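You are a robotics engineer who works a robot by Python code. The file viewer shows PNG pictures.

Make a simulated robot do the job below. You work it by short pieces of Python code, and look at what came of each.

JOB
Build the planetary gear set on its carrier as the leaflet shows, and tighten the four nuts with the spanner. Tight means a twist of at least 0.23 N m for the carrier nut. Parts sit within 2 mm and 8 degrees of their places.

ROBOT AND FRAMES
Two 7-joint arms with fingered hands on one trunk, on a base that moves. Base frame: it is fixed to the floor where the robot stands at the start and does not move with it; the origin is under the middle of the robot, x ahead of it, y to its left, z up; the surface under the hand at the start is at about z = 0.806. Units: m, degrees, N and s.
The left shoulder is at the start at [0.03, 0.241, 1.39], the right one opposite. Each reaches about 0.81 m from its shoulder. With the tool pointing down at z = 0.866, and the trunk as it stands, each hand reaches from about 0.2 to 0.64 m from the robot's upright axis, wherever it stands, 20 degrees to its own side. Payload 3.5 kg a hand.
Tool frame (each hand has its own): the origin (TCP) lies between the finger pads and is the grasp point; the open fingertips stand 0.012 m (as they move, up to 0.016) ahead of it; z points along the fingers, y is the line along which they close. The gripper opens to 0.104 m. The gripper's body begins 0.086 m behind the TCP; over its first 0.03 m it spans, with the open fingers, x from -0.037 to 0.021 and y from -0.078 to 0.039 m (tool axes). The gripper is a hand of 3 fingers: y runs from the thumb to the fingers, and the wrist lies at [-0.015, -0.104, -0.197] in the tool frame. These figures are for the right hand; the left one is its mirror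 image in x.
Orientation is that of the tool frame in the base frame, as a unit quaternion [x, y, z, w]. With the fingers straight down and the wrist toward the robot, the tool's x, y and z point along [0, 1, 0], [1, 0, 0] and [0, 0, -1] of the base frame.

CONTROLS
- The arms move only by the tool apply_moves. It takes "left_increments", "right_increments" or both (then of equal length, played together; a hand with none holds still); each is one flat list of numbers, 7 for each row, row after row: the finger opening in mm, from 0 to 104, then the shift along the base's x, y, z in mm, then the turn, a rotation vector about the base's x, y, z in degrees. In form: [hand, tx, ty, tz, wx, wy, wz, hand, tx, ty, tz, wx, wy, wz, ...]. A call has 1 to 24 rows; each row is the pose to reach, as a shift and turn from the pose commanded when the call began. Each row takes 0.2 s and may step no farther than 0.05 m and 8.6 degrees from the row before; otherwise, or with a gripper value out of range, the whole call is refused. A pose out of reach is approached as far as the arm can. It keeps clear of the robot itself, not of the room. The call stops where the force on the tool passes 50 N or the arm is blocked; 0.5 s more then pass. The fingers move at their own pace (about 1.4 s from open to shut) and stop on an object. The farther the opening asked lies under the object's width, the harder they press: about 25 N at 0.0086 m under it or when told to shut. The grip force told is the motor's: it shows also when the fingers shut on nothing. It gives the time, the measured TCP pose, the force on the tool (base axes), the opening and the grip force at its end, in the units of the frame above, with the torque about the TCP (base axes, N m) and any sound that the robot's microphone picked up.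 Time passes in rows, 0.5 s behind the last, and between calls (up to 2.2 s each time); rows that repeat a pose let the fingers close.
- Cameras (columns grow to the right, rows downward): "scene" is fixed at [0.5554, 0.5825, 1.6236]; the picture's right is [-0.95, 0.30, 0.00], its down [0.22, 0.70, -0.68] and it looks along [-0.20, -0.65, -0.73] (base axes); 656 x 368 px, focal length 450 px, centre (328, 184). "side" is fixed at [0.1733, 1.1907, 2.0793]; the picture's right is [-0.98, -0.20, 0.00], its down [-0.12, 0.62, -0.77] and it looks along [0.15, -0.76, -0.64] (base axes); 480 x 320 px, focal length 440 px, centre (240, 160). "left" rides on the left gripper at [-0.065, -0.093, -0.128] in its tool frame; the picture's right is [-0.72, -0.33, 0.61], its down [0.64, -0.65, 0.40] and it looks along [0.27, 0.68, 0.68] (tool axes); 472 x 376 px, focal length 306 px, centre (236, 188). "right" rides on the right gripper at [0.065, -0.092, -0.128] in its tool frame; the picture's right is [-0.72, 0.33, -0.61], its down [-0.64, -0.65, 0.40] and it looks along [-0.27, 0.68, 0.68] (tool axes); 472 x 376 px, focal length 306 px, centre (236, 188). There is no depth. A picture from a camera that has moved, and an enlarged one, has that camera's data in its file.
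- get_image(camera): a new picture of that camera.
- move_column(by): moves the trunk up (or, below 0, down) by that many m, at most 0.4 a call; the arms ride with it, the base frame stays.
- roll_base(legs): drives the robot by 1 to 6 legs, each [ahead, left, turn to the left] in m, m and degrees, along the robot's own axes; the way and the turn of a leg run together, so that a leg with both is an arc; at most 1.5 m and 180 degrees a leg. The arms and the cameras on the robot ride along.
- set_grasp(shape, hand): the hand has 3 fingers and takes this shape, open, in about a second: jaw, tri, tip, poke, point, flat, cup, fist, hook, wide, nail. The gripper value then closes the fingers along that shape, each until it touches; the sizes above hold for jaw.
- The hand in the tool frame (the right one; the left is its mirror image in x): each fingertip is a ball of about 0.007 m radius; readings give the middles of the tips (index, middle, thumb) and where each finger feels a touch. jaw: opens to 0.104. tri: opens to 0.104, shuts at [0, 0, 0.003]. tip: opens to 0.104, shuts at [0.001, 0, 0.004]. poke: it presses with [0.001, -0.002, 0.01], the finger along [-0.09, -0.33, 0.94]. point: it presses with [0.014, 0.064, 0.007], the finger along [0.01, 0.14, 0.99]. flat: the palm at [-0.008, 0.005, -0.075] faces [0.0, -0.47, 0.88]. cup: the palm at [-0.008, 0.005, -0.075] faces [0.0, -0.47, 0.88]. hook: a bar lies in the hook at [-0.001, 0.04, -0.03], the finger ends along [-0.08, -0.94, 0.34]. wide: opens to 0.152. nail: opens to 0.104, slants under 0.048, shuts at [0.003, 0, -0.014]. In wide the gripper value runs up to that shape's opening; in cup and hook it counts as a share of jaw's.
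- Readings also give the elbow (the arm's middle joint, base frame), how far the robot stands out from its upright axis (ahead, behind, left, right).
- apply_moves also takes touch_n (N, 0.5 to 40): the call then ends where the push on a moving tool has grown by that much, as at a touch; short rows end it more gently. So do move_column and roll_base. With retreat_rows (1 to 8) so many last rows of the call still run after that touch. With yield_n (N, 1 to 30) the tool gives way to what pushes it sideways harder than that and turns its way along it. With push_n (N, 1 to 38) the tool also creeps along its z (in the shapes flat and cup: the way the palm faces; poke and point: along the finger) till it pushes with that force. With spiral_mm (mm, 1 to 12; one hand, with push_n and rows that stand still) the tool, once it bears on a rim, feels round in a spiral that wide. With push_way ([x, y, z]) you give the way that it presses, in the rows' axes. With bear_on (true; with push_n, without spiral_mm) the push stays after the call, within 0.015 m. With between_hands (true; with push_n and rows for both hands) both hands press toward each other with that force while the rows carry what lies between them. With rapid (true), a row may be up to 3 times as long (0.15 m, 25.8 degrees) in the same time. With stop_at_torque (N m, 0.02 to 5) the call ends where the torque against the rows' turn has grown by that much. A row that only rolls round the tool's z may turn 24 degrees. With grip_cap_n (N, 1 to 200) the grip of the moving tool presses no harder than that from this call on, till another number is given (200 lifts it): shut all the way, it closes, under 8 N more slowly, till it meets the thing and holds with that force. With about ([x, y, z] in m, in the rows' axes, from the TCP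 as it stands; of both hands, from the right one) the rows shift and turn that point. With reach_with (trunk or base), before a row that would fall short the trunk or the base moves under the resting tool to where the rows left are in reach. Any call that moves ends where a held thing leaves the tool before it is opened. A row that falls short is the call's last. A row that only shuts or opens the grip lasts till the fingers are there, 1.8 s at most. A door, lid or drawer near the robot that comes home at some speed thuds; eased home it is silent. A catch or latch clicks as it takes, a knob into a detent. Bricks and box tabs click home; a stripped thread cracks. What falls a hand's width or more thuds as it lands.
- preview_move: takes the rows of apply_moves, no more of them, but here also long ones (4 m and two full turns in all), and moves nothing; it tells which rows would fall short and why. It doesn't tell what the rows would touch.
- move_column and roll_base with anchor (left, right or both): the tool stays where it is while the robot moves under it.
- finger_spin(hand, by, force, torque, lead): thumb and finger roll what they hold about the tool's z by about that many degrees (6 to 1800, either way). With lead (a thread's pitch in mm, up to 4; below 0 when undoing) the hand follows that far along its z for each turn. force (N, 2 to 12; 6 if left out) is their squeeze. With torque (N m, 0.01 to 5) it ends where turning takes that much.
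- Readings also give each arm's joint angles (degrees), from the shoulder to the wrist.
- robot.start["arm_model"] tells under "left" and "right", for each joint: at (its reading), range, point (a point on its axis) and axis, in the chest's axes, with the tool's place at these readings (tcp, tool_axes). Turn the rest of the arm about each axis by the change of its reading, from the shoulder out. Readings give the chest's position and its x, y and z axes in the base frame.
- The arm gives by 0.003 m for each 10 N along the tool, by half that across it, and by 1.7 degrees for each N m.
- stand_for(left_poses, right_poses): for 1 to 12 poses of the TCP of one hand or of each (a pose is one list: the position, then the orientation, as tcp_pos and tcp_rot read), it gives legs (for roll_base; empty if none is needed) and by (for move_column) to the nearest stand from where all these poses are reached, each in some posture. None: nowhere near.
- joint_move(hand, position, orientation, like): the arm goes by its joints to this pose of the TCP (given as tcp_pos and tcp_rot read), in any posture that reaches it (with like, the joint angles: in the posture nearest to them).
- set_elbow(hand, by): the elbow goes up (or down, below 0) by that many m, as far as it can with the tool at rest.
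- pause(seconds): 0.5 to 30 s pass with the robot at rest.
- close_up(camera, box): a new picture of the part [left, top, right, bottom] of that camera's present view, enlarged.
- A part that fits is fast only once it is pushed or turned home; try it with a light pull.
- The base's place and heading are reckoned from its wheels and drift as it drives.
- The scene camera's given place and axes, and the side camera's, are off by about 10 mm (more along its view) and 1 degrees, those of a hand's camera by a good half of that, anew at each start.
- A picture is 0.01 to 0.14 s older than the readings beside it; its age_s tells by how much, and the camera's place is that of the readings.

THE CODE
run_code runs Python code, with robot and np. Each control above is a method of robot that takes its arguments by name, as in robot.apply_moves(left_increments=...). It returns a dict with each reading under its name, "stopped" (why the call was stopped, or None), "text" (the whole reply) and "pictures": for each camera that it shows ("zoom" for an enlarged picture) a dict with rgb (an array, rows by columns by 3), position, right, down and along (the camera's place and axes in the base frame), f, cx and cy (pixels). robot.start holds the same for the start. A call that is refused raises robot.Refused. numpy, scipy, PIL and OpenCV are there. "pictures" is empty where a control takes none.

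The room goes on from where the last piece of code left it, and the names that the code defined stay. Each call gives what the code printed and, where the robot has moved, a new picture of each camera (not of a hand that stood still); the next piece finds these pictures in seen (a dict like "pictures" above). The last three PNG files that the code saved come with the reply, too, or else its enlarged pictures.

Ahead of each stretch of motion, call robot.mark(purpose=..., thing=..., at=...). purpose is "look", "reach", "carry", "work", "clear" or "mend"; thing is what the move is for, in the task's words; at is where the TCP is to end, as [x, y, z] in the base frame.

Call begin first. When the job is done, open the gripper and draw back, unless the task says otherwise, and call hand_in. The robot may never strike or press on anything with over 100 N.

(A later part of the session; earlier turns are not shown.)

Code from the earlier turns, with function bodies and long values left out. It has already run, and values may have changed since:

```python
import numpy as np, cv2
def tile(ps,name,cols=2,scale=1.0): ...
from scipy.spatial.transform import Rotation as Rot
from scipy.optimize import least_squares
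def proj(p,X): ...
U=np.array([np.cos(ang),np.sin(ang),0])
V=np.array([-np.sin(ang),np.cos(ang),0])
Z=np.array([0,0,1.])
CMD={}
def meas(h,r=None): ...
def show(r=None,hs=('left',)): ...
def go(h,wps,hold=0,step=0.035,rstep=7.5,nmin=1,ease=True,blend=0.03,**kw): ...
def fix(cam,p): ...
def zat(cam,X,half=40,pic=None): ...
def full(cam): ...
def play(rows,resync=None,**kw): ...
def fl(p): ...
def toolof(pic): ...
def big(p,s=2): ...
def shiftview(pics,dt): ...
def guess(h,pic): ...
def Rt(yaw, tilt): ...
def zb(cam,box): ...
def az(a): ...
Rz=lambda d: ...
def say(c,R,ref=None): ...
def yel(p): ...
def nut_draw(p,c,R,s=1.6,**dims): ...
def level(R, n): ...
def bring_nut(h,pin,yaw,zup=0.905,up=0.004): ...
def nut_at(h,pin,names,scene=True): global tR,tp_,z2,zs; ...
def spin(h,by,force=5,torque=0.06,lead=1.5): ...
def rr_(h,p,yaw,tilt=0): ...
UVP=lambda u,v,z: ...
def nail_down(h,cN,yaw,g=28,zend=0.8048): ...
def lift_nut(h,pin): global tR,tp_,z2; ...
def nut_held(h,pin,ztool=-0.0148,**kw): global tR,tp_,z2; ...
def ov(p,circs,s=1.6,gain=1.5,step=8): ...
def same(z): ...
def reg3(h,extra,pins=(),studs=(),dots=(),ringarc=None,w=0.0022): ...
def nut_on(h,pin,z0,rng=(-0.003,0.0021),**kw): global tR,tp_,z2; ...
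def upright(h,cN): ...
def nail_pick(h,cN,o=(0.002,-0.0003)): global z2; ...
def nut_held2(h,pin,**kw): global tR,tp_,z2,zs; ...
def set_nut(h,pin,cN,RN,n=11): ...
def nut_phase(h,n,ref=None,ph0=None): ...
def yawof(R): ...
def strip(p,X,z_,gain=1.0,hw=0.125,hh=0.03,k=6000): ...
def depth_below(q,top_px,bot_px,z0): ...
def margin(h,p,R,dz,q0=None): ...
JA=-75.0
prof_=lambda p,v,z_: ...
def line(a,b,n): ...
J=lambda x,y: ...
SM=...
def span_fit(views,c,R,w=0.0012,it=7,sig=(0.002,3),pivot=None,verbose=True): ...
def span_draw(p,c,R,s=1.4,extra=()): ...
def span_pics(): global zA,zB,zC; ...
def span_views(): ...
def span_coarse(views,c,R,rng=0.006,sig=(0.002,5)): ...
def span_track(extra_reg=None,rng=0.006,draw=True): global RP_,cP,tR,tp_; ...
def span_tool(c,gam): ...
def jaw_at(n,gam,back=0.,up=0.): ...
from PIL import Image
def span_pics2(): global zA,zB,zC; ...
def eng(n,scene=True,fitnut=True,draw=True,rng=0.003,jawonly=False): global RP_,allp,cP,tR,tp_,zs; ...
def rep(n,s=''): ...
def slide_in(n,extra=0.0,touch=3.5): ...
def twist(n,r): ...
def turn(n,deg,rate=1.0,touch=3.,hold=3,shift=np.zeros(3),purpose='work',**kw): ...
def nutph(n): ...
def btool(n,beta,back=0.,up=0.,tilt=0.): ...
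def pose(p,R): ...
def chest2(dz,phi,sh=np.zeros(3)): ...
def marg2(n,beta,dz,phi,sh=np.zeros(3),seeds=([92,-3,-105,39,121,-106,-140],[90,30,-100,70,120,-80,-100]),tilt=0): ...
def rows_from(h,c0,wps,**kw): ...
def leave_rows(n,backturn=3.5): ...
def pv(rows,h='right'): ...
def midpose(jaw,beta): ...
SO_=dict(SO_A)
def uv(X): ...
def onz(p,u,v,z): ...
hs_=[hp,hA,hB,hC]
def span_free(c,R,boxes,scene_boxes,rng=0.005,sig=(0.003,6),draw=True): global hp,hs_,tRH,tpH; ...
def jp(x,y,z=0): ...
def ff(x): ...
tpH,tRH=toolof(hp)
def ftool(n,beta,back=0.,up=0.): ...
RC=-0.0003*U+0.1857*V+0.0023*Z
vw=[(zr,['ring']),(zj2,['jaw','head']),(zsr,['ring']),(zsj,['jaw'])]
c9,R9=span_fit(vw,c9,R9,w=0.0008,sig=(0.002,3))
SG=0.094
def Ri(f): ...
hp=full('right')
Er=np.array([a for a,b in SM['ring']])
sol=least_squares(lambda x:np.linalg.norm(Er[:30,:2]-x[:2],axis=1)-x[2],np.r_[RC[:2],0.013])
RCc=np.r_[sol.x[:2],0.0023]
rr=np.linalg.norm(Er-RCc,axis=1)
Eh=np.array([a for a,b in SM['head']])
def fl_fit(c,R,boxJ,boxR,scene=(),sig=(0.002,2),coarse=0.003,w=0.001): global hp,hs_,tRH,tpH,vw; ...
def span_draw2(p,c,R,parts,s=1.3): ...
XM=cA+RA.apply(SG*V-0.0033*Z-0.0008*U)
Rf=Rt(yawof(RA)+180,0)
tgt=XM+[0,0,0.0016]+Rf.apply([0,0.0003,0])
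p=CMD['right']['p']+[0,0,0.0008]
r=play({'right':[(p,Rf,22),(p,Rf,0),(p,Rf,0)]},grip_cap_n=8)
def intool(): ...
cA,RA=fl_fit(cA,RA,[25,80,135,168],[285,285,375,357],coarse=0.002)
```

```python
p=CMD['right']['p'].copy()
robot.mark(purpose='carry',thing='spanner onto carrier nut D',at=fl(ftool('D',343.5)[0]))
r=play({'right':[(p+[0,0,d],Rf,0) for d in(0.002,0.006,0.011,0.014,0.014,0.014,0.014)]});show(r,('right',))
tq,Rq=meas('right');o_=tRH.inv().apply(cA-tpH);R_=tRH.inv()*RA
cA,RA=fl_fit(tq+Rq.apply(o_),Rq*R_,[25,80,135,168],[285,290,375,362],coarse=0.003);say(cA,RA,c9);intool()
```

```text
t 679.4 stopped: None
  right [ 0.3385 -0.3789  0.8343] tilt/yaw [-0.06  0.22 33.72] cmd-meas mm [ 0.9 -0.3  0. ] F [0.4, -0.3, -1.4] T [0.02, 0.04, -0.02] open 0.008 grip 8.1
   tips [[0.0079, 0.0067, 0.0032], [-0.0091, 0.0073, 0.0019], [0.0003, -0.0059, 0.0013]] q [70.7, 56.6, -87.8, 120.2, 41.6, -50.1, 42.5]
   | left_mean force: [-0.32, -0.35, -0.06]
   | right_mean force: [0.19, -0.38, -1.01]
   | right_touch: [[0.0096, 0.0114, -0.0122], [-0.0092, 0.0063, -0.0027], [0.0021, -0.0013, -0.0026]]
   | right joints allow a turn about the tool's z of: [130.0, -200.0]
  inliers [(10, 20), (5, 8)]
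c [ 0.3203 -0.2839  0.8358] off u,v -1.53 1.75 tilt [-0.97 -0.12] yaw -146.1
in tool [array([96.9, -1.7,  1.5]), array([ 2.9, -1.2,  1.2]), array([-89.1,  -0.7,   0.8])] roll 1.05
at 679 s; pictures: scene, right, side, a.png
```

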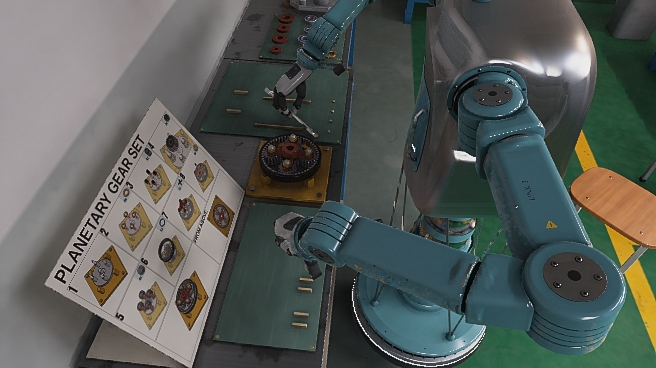

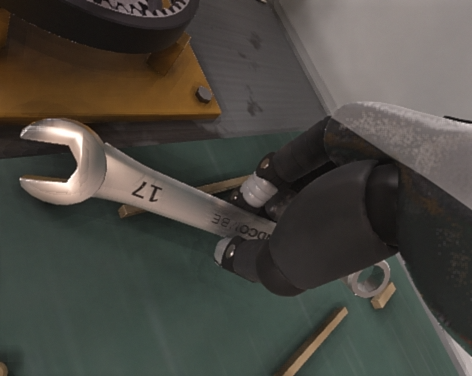

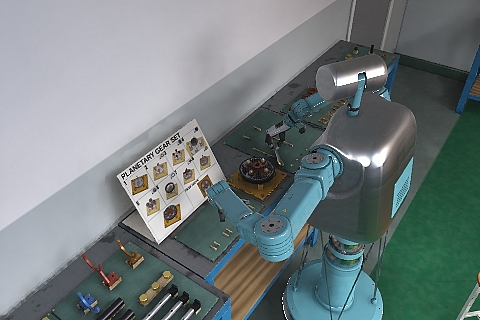

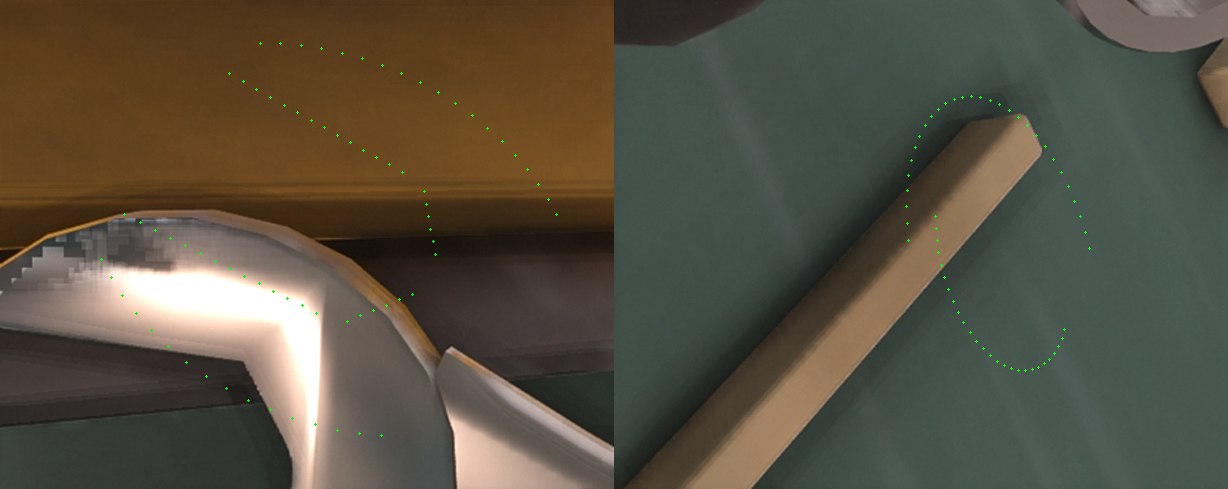

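```python
zj2=zb('right',[10,110,130,206]);zr=zb('right',[320,240,420,320])
for e in(zj2,zr):
    for k in('position','right','down','along'): e[k]=hp[k]
z1=zb('scene',[245,75,335,126]);z3=zb('scene',[270,100,340,140])
tile([zj2['rgb'],zr['rgb']],'a.png',cols=2);tile([z1['rgb'],z3['rgb']],'b.png',cols=2)
```

```text
at 679 s; pictures: a.png, b.png
```

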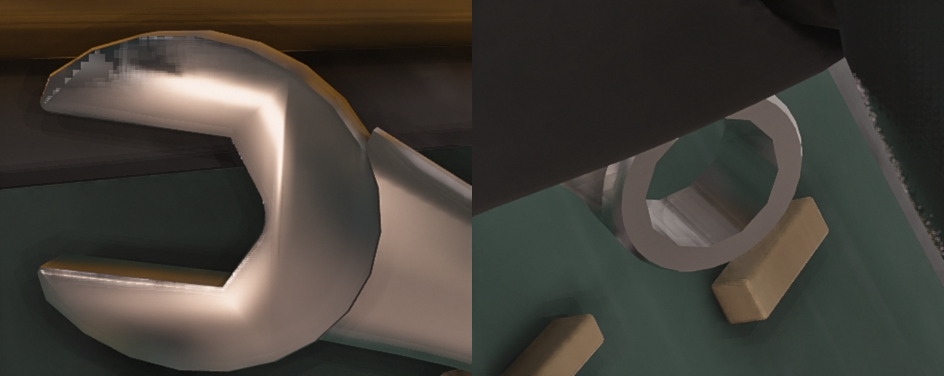

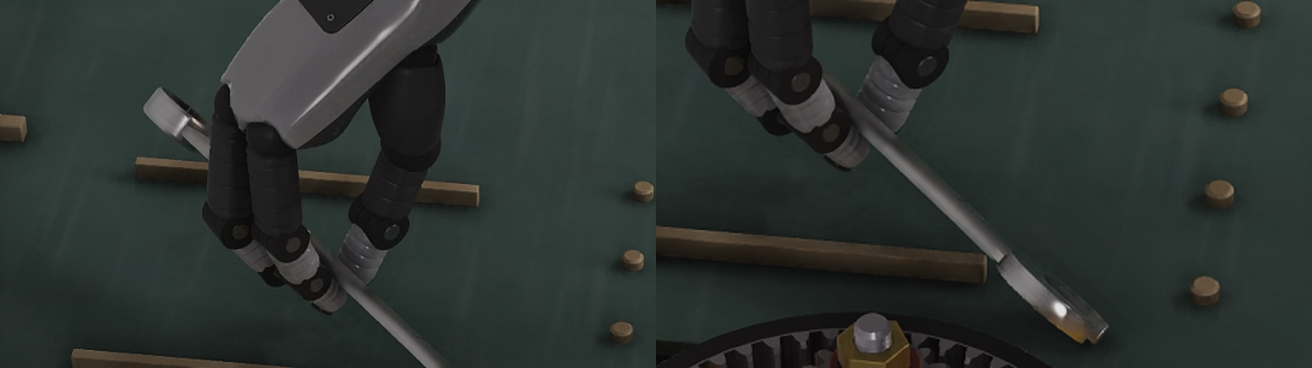

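```python
obs=[(zj2,jp(-5,8.7),(223,287)),(zj2,jp(13,8.7),(40,267)),(zj2,jp(-5,-8.7),(231,138)),(zj2,jp(13,-8.7),(43,105)),(zr,RCc,(239,182)),(z1,RCc,(176,108))]
be=305;Rg=Rot.from_rotvec(az(be-90)*np.radians(10))*Rot.from_rotvec(az(be)*np.radians(55))*Rz(be-90);jc=tpH+[0,0,0.008]-Rg.apply(SG*V)
sol=least_squares(ff,np.zeros(6),x_scale=[1e-3]*3+[1e-2]*3,loss='soft_l1',f_scale=3);print(sol.fun.round(1));cB,RB_=jc+sol.x[:3],Rot.from_rotvec(sol.x[3:])*Rg
cB,RB_=span_fit([(zj2,['jaw','head']),(zr,['ring2'])],cB,RB_,w=0.0007,sig=(0.001,2))
print([uv(cB+RB_.apply(s*V-0.0033*Z)) for s in(0,0.045,0.094,0.186)],'roll',np.degrees(np.arcsin(RB_.apply(U)[2])),tpH)
print([(tRH.inv().apply(cB+RB_.apply(s*V-0.0033*Z)-tpH)*1e3).round(1) for s in(0,SG,0.186)])
hd=np.array([jp(-2.2+18.8*np.cos(t),18.8*np.sin(t),z) for t in np.radians(np.arange(45,316,5)) for z in(0,-6.6)]);W=cB+RB_.apply(hd);print('lowest',uv(W[W[:,2].argmin()]))
tile([span_draw2(zj2,cB,RB_,['jaw','head']),span_draw2(zr,cB,RB_,['ring2']),span_draw2(z1,cB,RB_,['ring2','jaw'],1.),span_draw2(z3,cB,RB_,['jaw','head'],1.)],'a.png',cols=2)
```

```text
[ 0.7  0.5 -0.2 -0.7  1.3 -2.2 -1.1  2.7  0.3 -0.4  9.5  2.2]
  inliers [(59, 74), (18, 28)]
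[array([ 0.3866, -0.1065,  0.828 ]), array([ 0.4209, -0.1348,  0.8349]), array([ 0.4582, -0.1656,  0.8425]), array([ 0.5283, -0.2235,  0.8567])] roll -49.02810825485643 [ 0.3392 -0.379   0.8345]
[array([ 91.8, -23. ,   6.2]), array([ 2.8,  3.9, -8.1]), array([-84.2,  30.2, -22. ])]
lowest [ 0.3819 -0.1143  0.8122]
at 679 s; pictures: a.png
```

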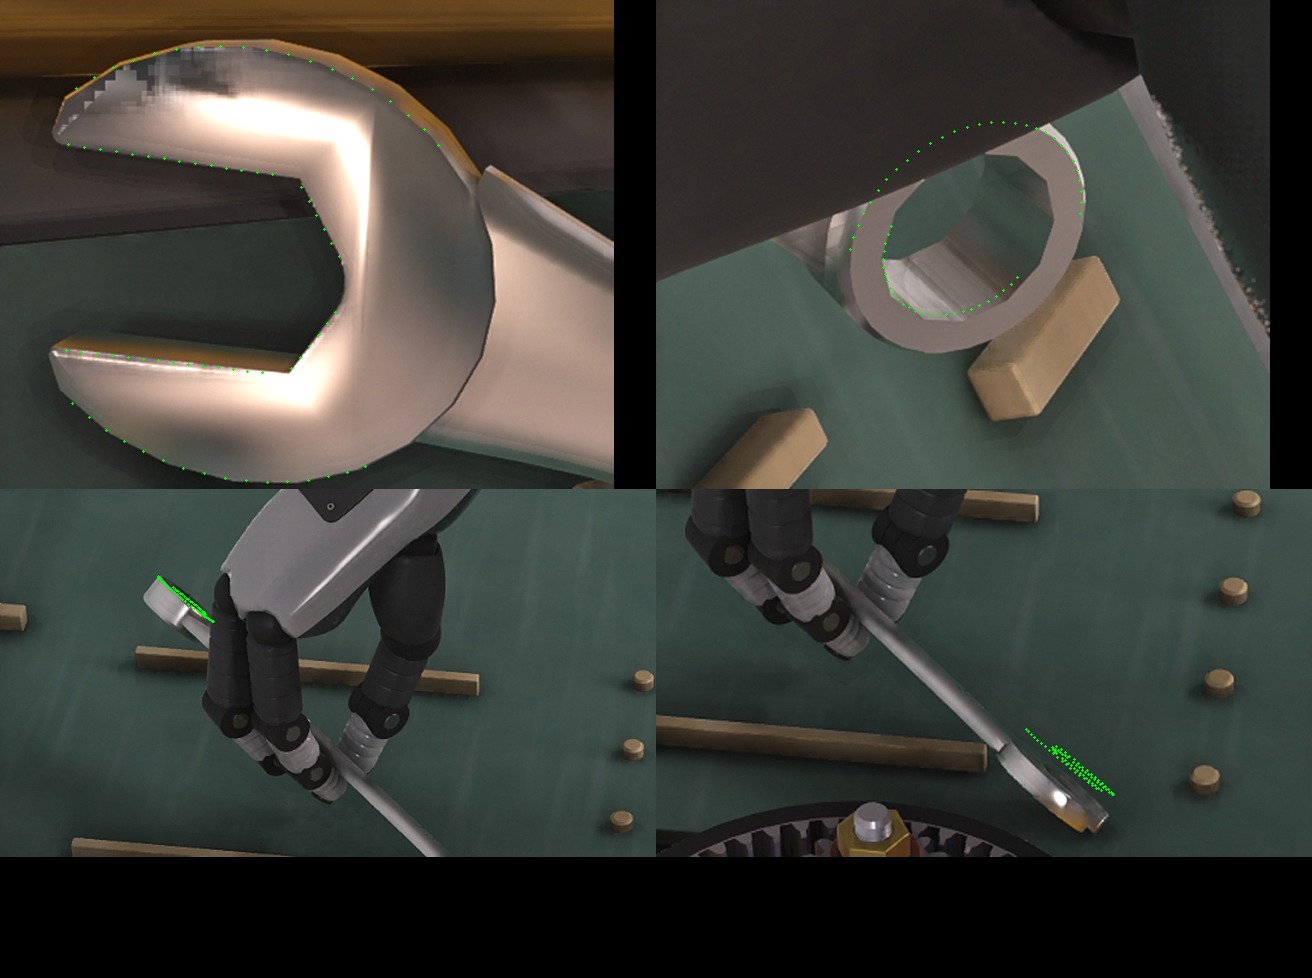

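```python
p0=CMD['right']['p'].copy();Rq=CMD['right']['R'];R1=Rz(-16)*Rq;p1=p0-0.003*U-0.006*V
robot.mark(purpose='mend',thing='spanner back onto the sticks',at=fl(p1-[0,0,0.013]))
r=go('right',[(p0+[0,0,0.002],None,0),(p1+[0,0,0.002],R1,0),(p1-[0,0,0.004],R1,0)],step=0.005,rstep=3,blend=0.002);show(r,('right',))
z1=zb('scene',[235,85,345,147]);Image.fromarray(z1['rgb']).resize((1312,736),Image.LANCZOS).save('b.png')
```

```text
t 681.7 stopped: None
  right [ 0.3345 -0.384   0.83  ] tilt/yaw [ 0.1   0.05 17.9 ] cmd-meas mm [-0.2  0.5  0.3] F [0.1, -0.2, -1.4] T [0.0, 0.01, 0.01] open 0.0015 grip 8.1
   tips [[0.0074, 0.0045, 0.0031], [-0.009, 0.0052, 0.0029], [-0.0019, -0.0045, 0.0017]] q [67.1, 55.1, -85.9, 123.7, 30.4, -61.5, 62.5]
   | right_touch: [[0.0055, 0.0018, -0.0015], -, [0.0005, -0.0003, -0.0025]]
   | right joints allow a turn about the tool's z of: [110.0, -220.0]
at 682 s; pictures: scene, right, side, b.png
```

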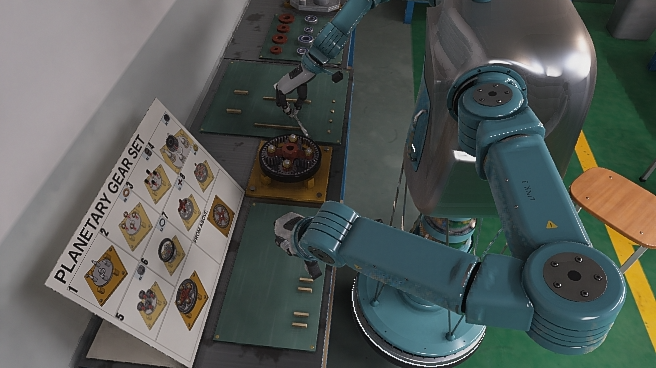

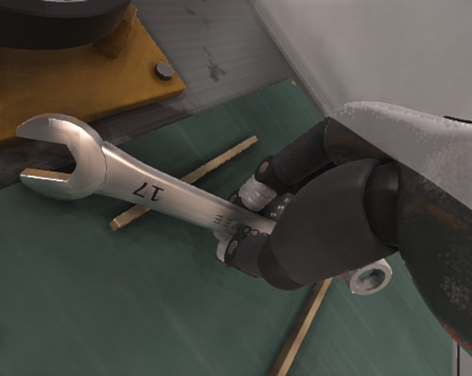

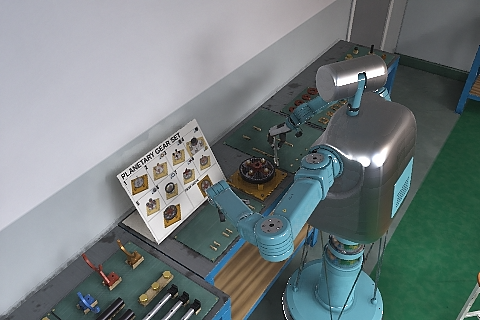

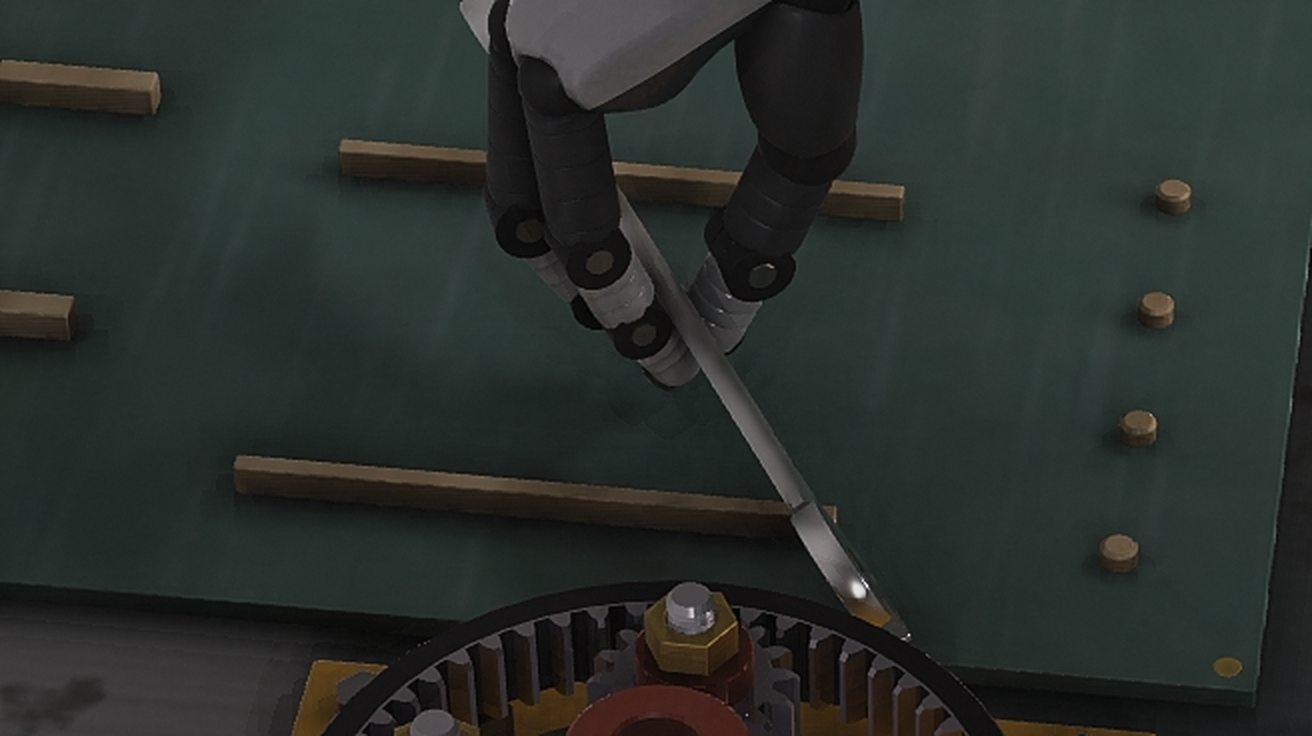

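```python
p0=CMD['right']['p'].copy();Rq=CMD['right']['R'];p1=p0-[0,0,0.009]
r=play({'right':[(p0-[0,0,0.003],Rq,0),(p0-[0,0,0.006],Rq,0),(p1,Rq,0)]+[(p1+Rq.apply([0,0.003,0])*f,Rq,g) for f,g in((0,5),(0.3,10),(0.6,15),(1,21),(1,34))]},touch_n=5);show(r,('right',))
z1=zb('scene',[235,85,345,147]);Image.fromarray(z1['rgb']).resize((1312,736),Image.LANCZOS).save('b.png')
```

```text
t 684.4 stopped: None
  right [ 0.3375 -0.3851  0.8199] tilt/yaw [ 0.1   0.05 17.9 ] cmd-meas mm [-0.3  1.3  1.4] F [0.2, -0.3, 0.1] T [0.05, 0.01, 0.0] open 0.0315 grip 0.0
   tips [[0.0078, 0.0238, 0.0053], [-0.0089, 0.0236, 0.0042], [0.0003, -0.0251, 0.0033]] q [66.1, 54.3, -86.1, 122.0, 29.3, -60.3, 62.4]
   | right joints allow a turn about the tool's z of: [120.0, -210.0]
at 684 s; pictures: scene, right, side, b.png
```

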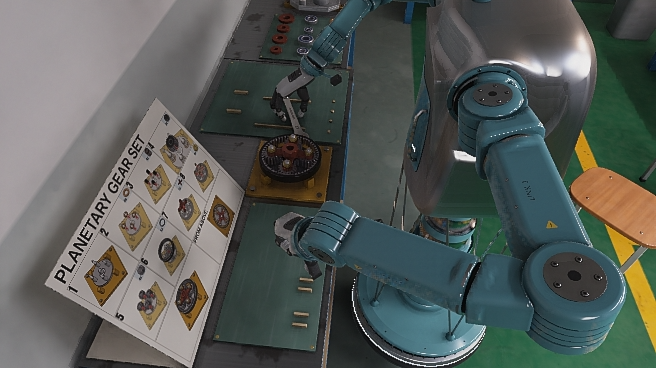

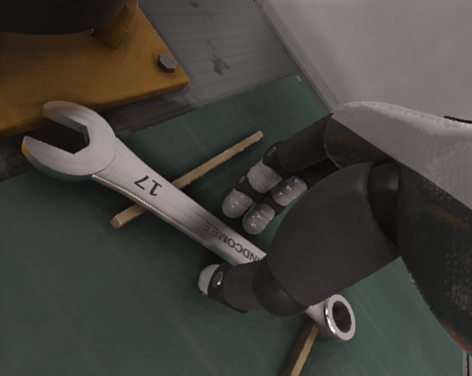

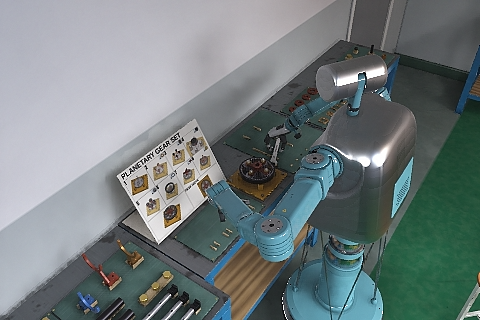

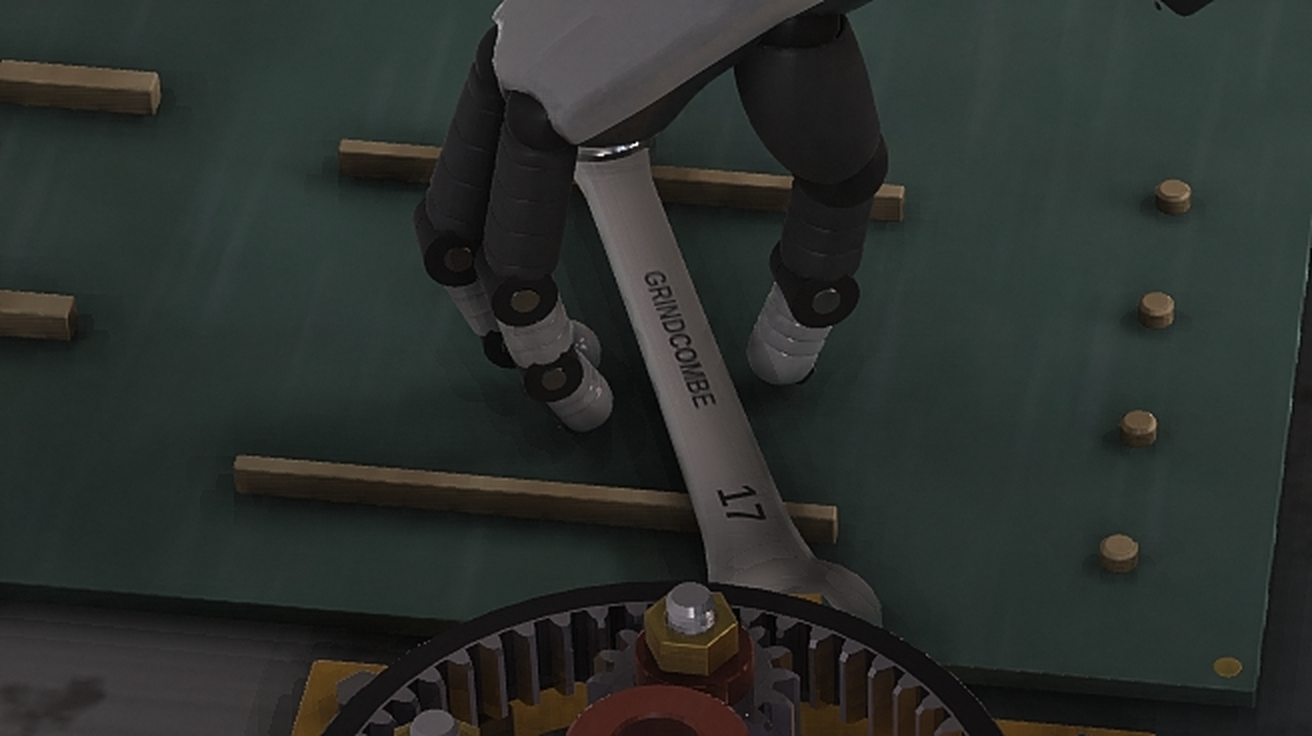

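```python
hp=full('right');shiftview([hp],guess('right',hp)-toolof(hp)[0])
ringc=onz(hp,340,315,0.8245);jc_=onz(hp,68,135,0.8195);d=ringc-jc_;be=np.degrees(np.arctan2(d@V,d@U))%360;print(be,np.linalg.norm(d))
Rg=Rot.from_rotvec(az(be-90)*np.radians(1))*Rz(be-90);cg=(ringc+jc_)/2-Rg.apply(RCc/2)
cA,RA=fl_fit(cg,Rg,[15,90,135,186],[285,280,375,352],coarse=0.005)
say(cA,RA,c9);print([uv(cA+RA.apply(s*V-0.0033*Z)) for s in(0,0.094,0.186)],tpH,yawof(RA)+90);intool()
zh=zb('right',[165,190,255,262])
for k in('position','right','down','along'): zh[k]=hp[k]
im=np.clip(big(zh,2.4).astype(float)*1.3,0,255).astype(np.uint8).copy();q=fix('right',zh)
for y,z,col in((8.8,-1.2,(0,255,0)),(-8.8,-1.2,(0,255,0)),(8.8,-5.4,(255,0,0)),(0,-1.2,(255,255,0))):
    for x in proj(q,cA+RA.apply(np.array([s*V+y*1e-3*U+z*1e-3*Z for s in np.arange(0.06,0.12,0.002)]))): cv2.circle(im,(int(x[0]*2.4),int(x[1]*2.4)),1,col,-1)
Image.fromarray(im).save('b.png')
```

```text
293.6127041206615 0.18312517069789266
  inliers [(63, 69), (48, 54)]
c [ 0.3346 -0.2881  0.8204] off u,v 13.16 3.7 tilt [-0.28  0.29] yaw -156.41
[array([ 0.4155, -0.0889,  0.8171]), array([ 0.4531, -0.175 ,  0.8177]), array([ 0.49  , -0.2593,  0.8183])] [ 0.3372 -0.3849  0.8203] -66.40665548198209
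in tool [array([ 96. , -11.8,   3.4]), array([ 2.5, -2.5,  2.6]), array([-89.1,   6.5,   1.9])] roll 0.24
at 684 s; pictures: a.png, b.png
```

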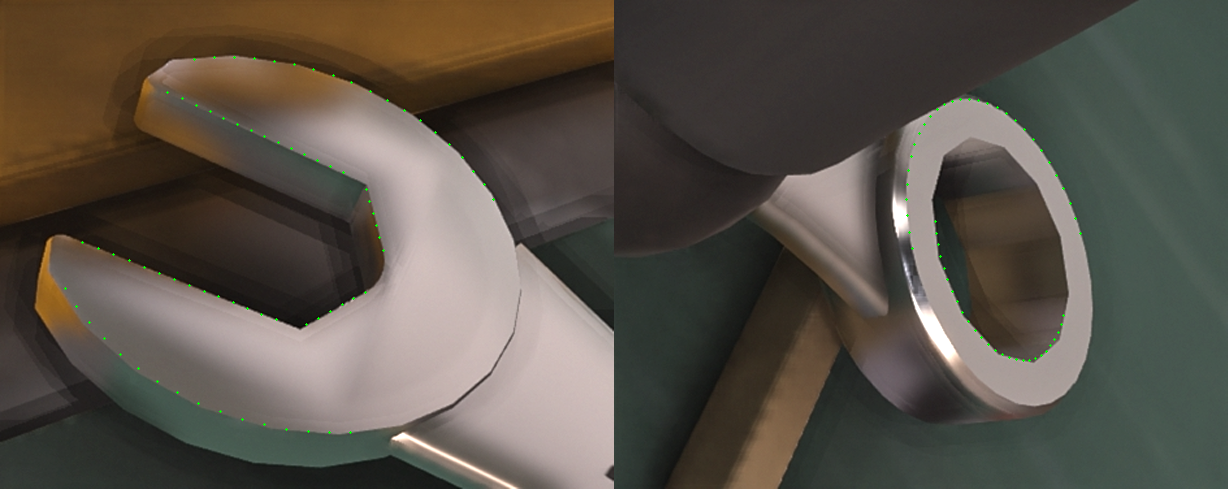

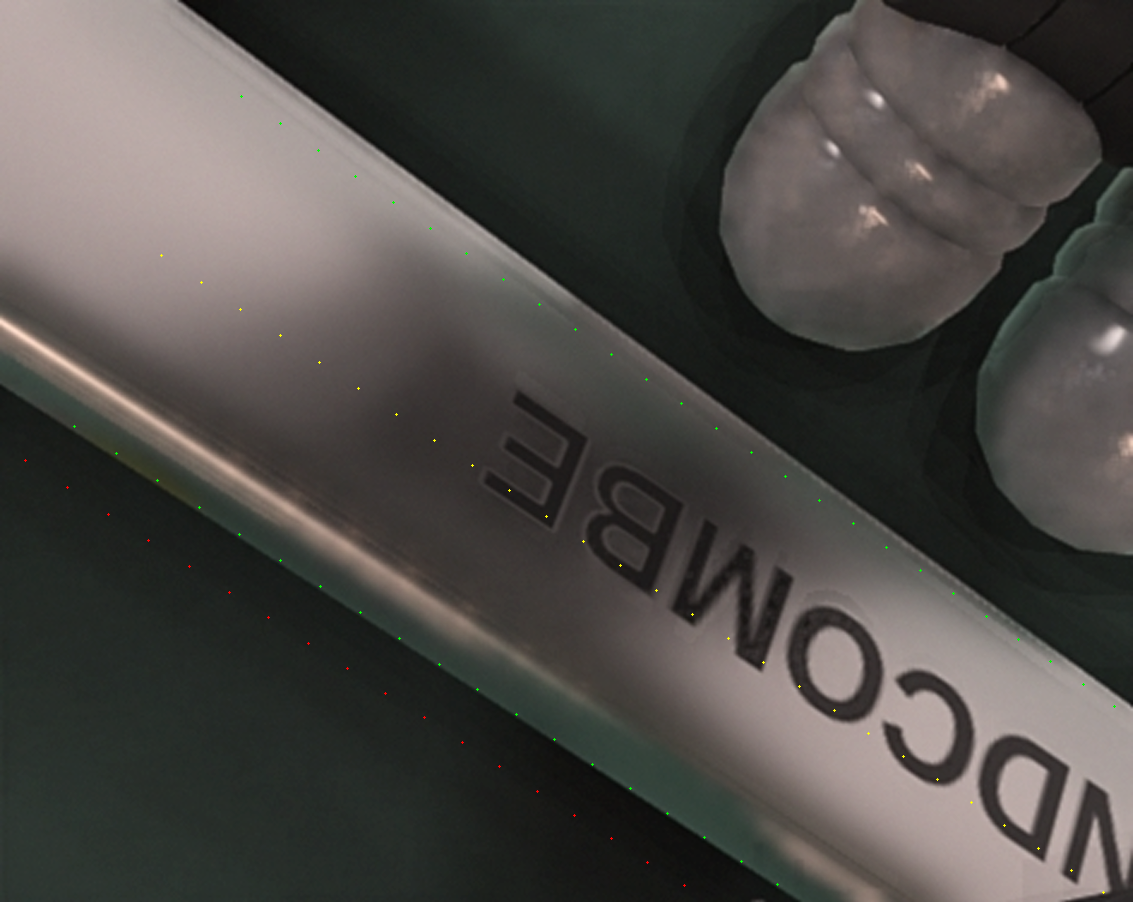

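```python
HC=SG*V-0.0033*Z-0.0019*U
def intool():
    a=[(tRH.inv().apply(cA+RA.apply(HC+s*V)-tpH)*1e3).round(1) for s in(-SG,0,0.186-SG)]
    print('in tool',a,'roll',round(np.degrees(np.arcsin(tRH.inv().apply(RA.apply(U))[2])),2));return a[1]
CMD['right'].update(p=tpH.copy(),R=tRH)
XM=cA+RA.apply(HC);Rf=Rt(yawof(RA)+180,1.8)
tgt=XM-Rf.apply([0,-0.0006,0.0030])
robot.mark(purpose='reach',thing='spanner',at=fl(tgt))
r=go('right',[(tgt,Rf,25)],nmin=3,hold=1);show(r,('right',))
cA,RA=fl_fit(cA,RA,[25,80,135,168],[285,288,375,360],coarse=0.002);intool();print(tpH)
```

```text
t 685.7 stopped: None
  right [ 0.3375 -0.3817  0.8216] tilt/yaw [-1.08 -1.65 23.43] cmd-meas mm [-1.  -0.4 -0.9] F [-0.3, 0.4, -0.3] T [0.01, 0.0, 0.0] open 0.0275 grip 7.9
   tips [[0.0087, 0.0223, 0.0043], [-0.0094, 0.0211, 0.0038], [-0.0004, -0.0177, 0.0019]] q [65.8, 56.0, -86.8, 122.4, 28.7, -55.2, 58.0]
   | right joints allow a turn about the tool's z of: [120.0, -210.0]
  inliers [(65, 71), (50, 55)]
in tool [array([93.8, -0.6,  3.1]), array([-0.2, -0.3,  2.8]), array([-92.2,   0. ,   2.5])] roll -1.76
[ 0.3369 -0.3815  0.8215]
at 686 s; pictures: scene, right, side, a.png
```

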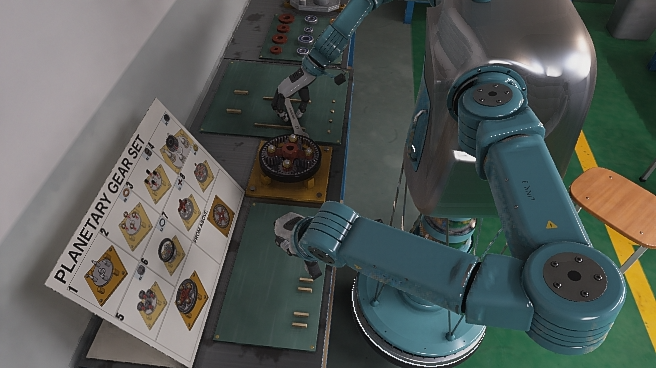

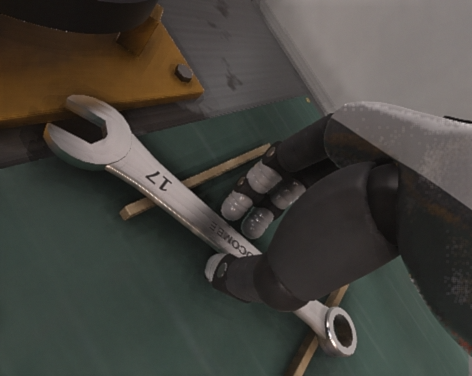

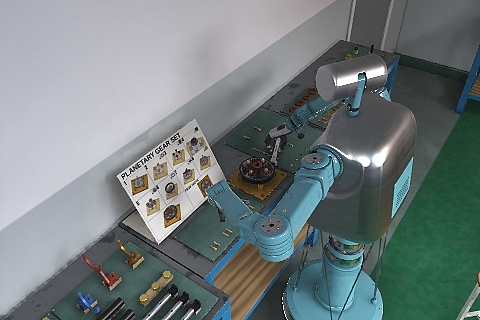

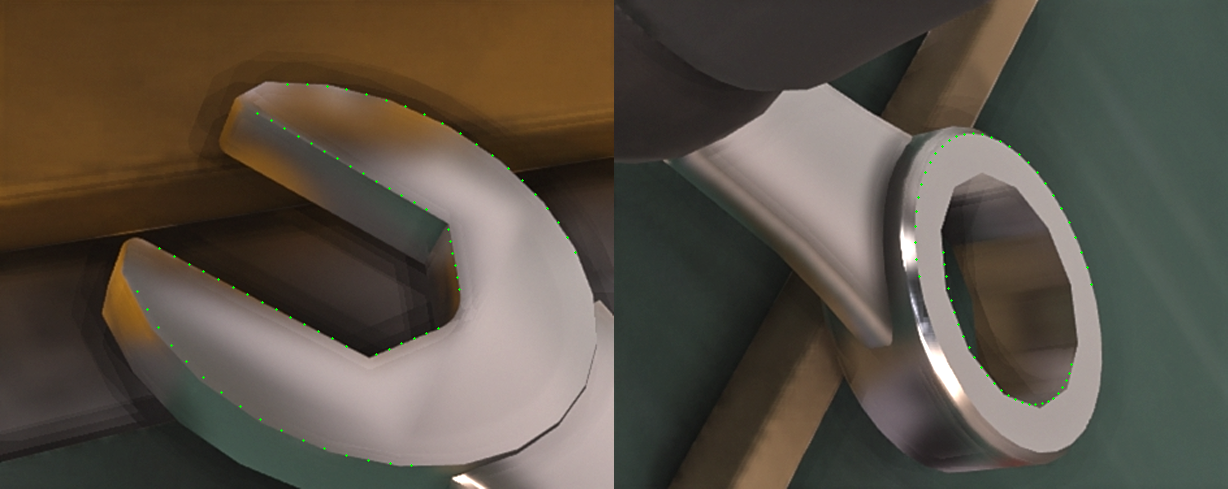

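```python
p=CMD['right']['p']
r=play({'right':[(p,Rf,0)]*2},grip_cap_n=12);show(r,('right',))
cA,RA=fl_fit(cA,RA,[25,80,135,168],[285,288,375,360],coarse=0.002);intool();print(tpH)
```

```text
t 687.3 stopped: None
  right [ 0.3376 -0.3816  0.8214] tilt/yaw [-1.08 -1.65 23.43] cmd-meas mm [-1.1 -0.5 -0.7] F [0.0, 0.7, 0.4] T [-0.01, 0.02, 0.02] open 0.0133 grip 12.2
   tips [[0.0077, 0.0117, 0.0043], [-0.0092, 0.011, 0.0031], [0.0002, -0.0178, 0.003]] q [65.8, 56.0, -86.8, 122.4, 28.6, -55.2, 58.1]
   | left_mean force: [-0.02, -0.08, 0.04]
   | right_mean force: [0.1, -0.12, 0.19]
   | right_touch: [[0.0086, 0.0059, 0.0041], [-0.0092, 0.0059, 0.0026], [0.0001, -0.012, 0.0023]]
   | right joints allow a turn about the tool's z of: [120.0, -210.0]
  inliers [(58, 69), (49, 54)]
in tool [array([93.7, -3.7,  2.6]), array([-0.3, -2.4,  2.4]), array([-92.3,  -1.2,   2.2])] roll -1.48
[ 0.337  -0.3815  0.8214]
at 687 s; pictures: scene, right, side, a.png
```

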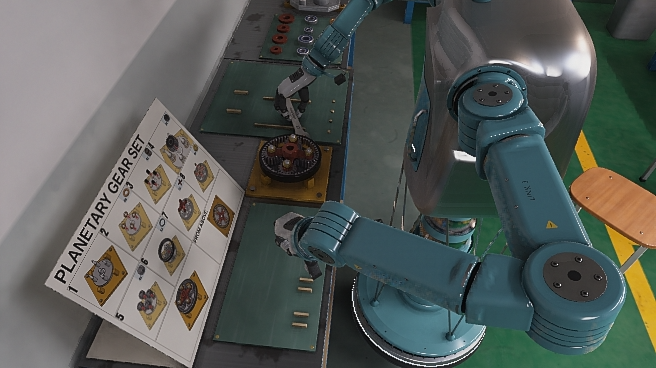

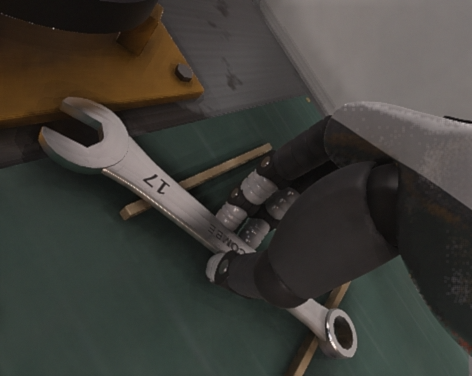

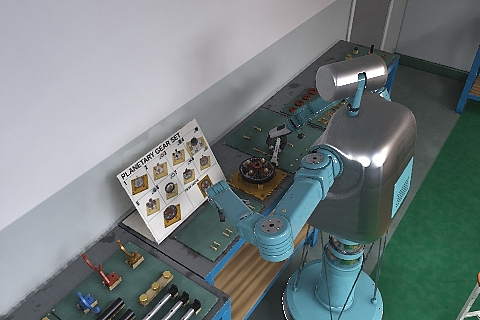

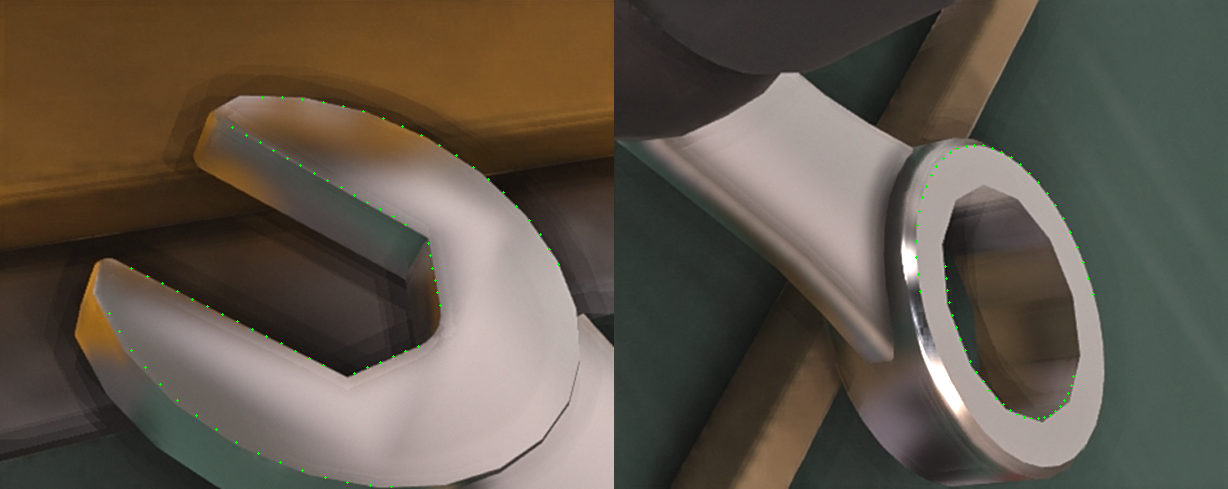

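```python
p=CMD['right']['p'].copy()
robot.mark(purpose='carry',thing='spanner onto carrier nut D',at=fl(ftool('D',343.5)[0]))
r=play({'right':[(p+[0,0,d],Rf,0) for d in(0.002,0.005,0.009,0.012,0.012,0.012)]});show(r,('right',))
def held(coarse=0.003,**kw):
    global cA,RA
    tq,Rq=meas('right');o_=tRH.inv().apply(cA-tpH);R_=tRH.inv()*RA
    cA,RA=fl_fit(tq+Rq.apply(o_),Rq*R_,[25,80,135,168],[285,288,375,360],coarse=coarse,**kw);return intool()
held()
```

```text
t 688.6 stopped: None
  right [ 0.337  -0.3815  0.8327] tilt/yaw [-1.08 -1.65 23.43] cmd-meas mm [-0.5 -0.6  0. ] F [-0.7, 0.1, -0.8] T [0.0, 0.02, 0.02] open 0.0125 grip 12.4
   tips [[0.0077, 0.0117, 0.0043], [-0.0092, 0.011, 0.0031], [0.0002, -0.0178, 0.003]] q [67.1, 56.5, -86.0, 123.9, 30.5, -56.6, 57.5]
   | left_mean force: [-0.15, -0.13, 0.12]
   | right_mean force: [0.2, -0.3, -1.32]
   | right_touch: [[0.0082, 0.0071, 0.0032], [-0.0087, 0.0061, 0.003], [0.0002, -0.0122, 0.0034]]
   | right joints allow a turn about the tool's z of: [120.0, -210.0]
  inliers [(56, 65), (48, 53)]
in tool [array([93.6, -3.4,  5.7]), array([-0.4, -2.3,  2.8]), array([-92.3,  -1.2,  -0.1])] roll -1.86
at 689 s; pictures: scene, right, side, a.png
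```

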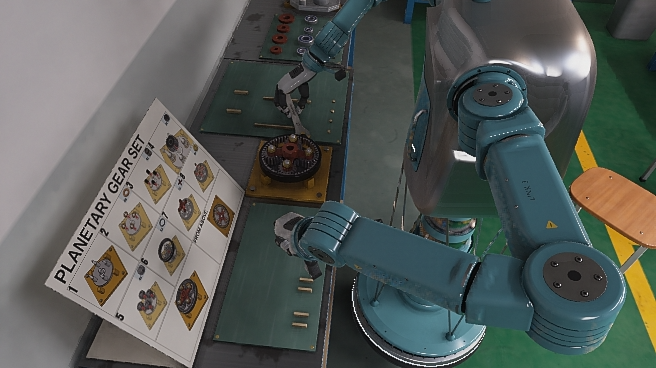

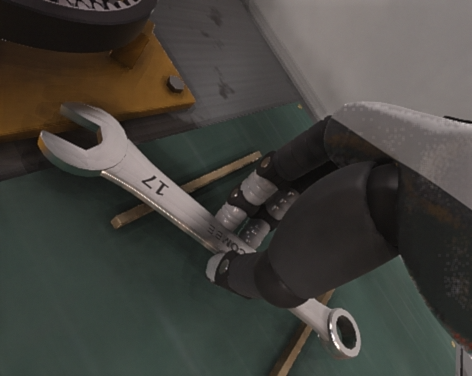

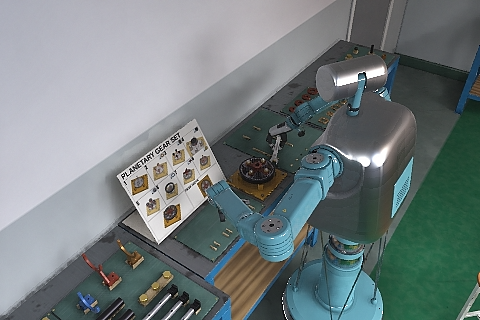

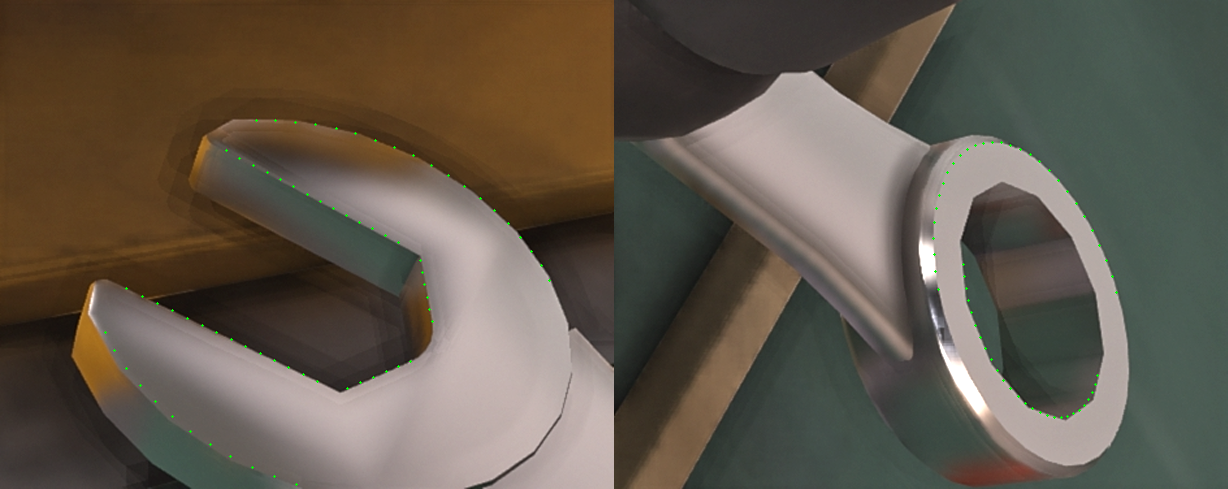

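```python
def setSO(): SO_.update(o=tRH.inv().apply(cA-tpH),R=tRH.inv()*RA)
setSO();CMD['right'].update(p=tpH.copy(),R=tRH)
p0=CMD['right']['p'].copy()
p1,R1=span_tool(UVP(0.43,-0.088,0.880),305-165);p2,R2_=span_tool(UVP(0.448,-0.062,0.894),328-165)
r=go('right',[(p0+[0,0,0.02],None,0),(p1,R1,0),(p2,R2_,0)],step=0.012,rstep=4.5,blend=0.015);show(r,('right',));held()
```

```text
t 691.7 stopped: None
  right [ 0.4319 -0.3514  0.893 ] tilt/yaw [ 1.11 -2.56 57.51] cmd-meas mm [-0.8 -0.6  0.6] F [0.0, -0.7, -0.8] T [-0.02, -0.04, 0.0] open 0.0125 grip 12.2
   tips [[0.0077, 0.0117, 0.0043], [-0.0092, 0.011, 0.0031], [0.0002, -0.0178, 0.003]] q [84.2, 42.5, -87.8, 97.2, 83.2, -45.2, -4.0]
   | right_touch: [[0.0077, 0.0058, 0.0038], [-0.0095, 0.0064, 0.0029], [-0.0001, -0.0119, 0.0031]]
   | right joints allow a turn about the tool's z of: [180.0, -110.0]
  inliers [(50, 56), (46, 53)]
in tool [array([93.5, -3.7,  6. ]), array([-0.4, -2.3,  2.9]), array([-92.3,  -1. ,  -0.2])] roll -1.78
at 692 s; pictures: scene, right, side, a.png
```

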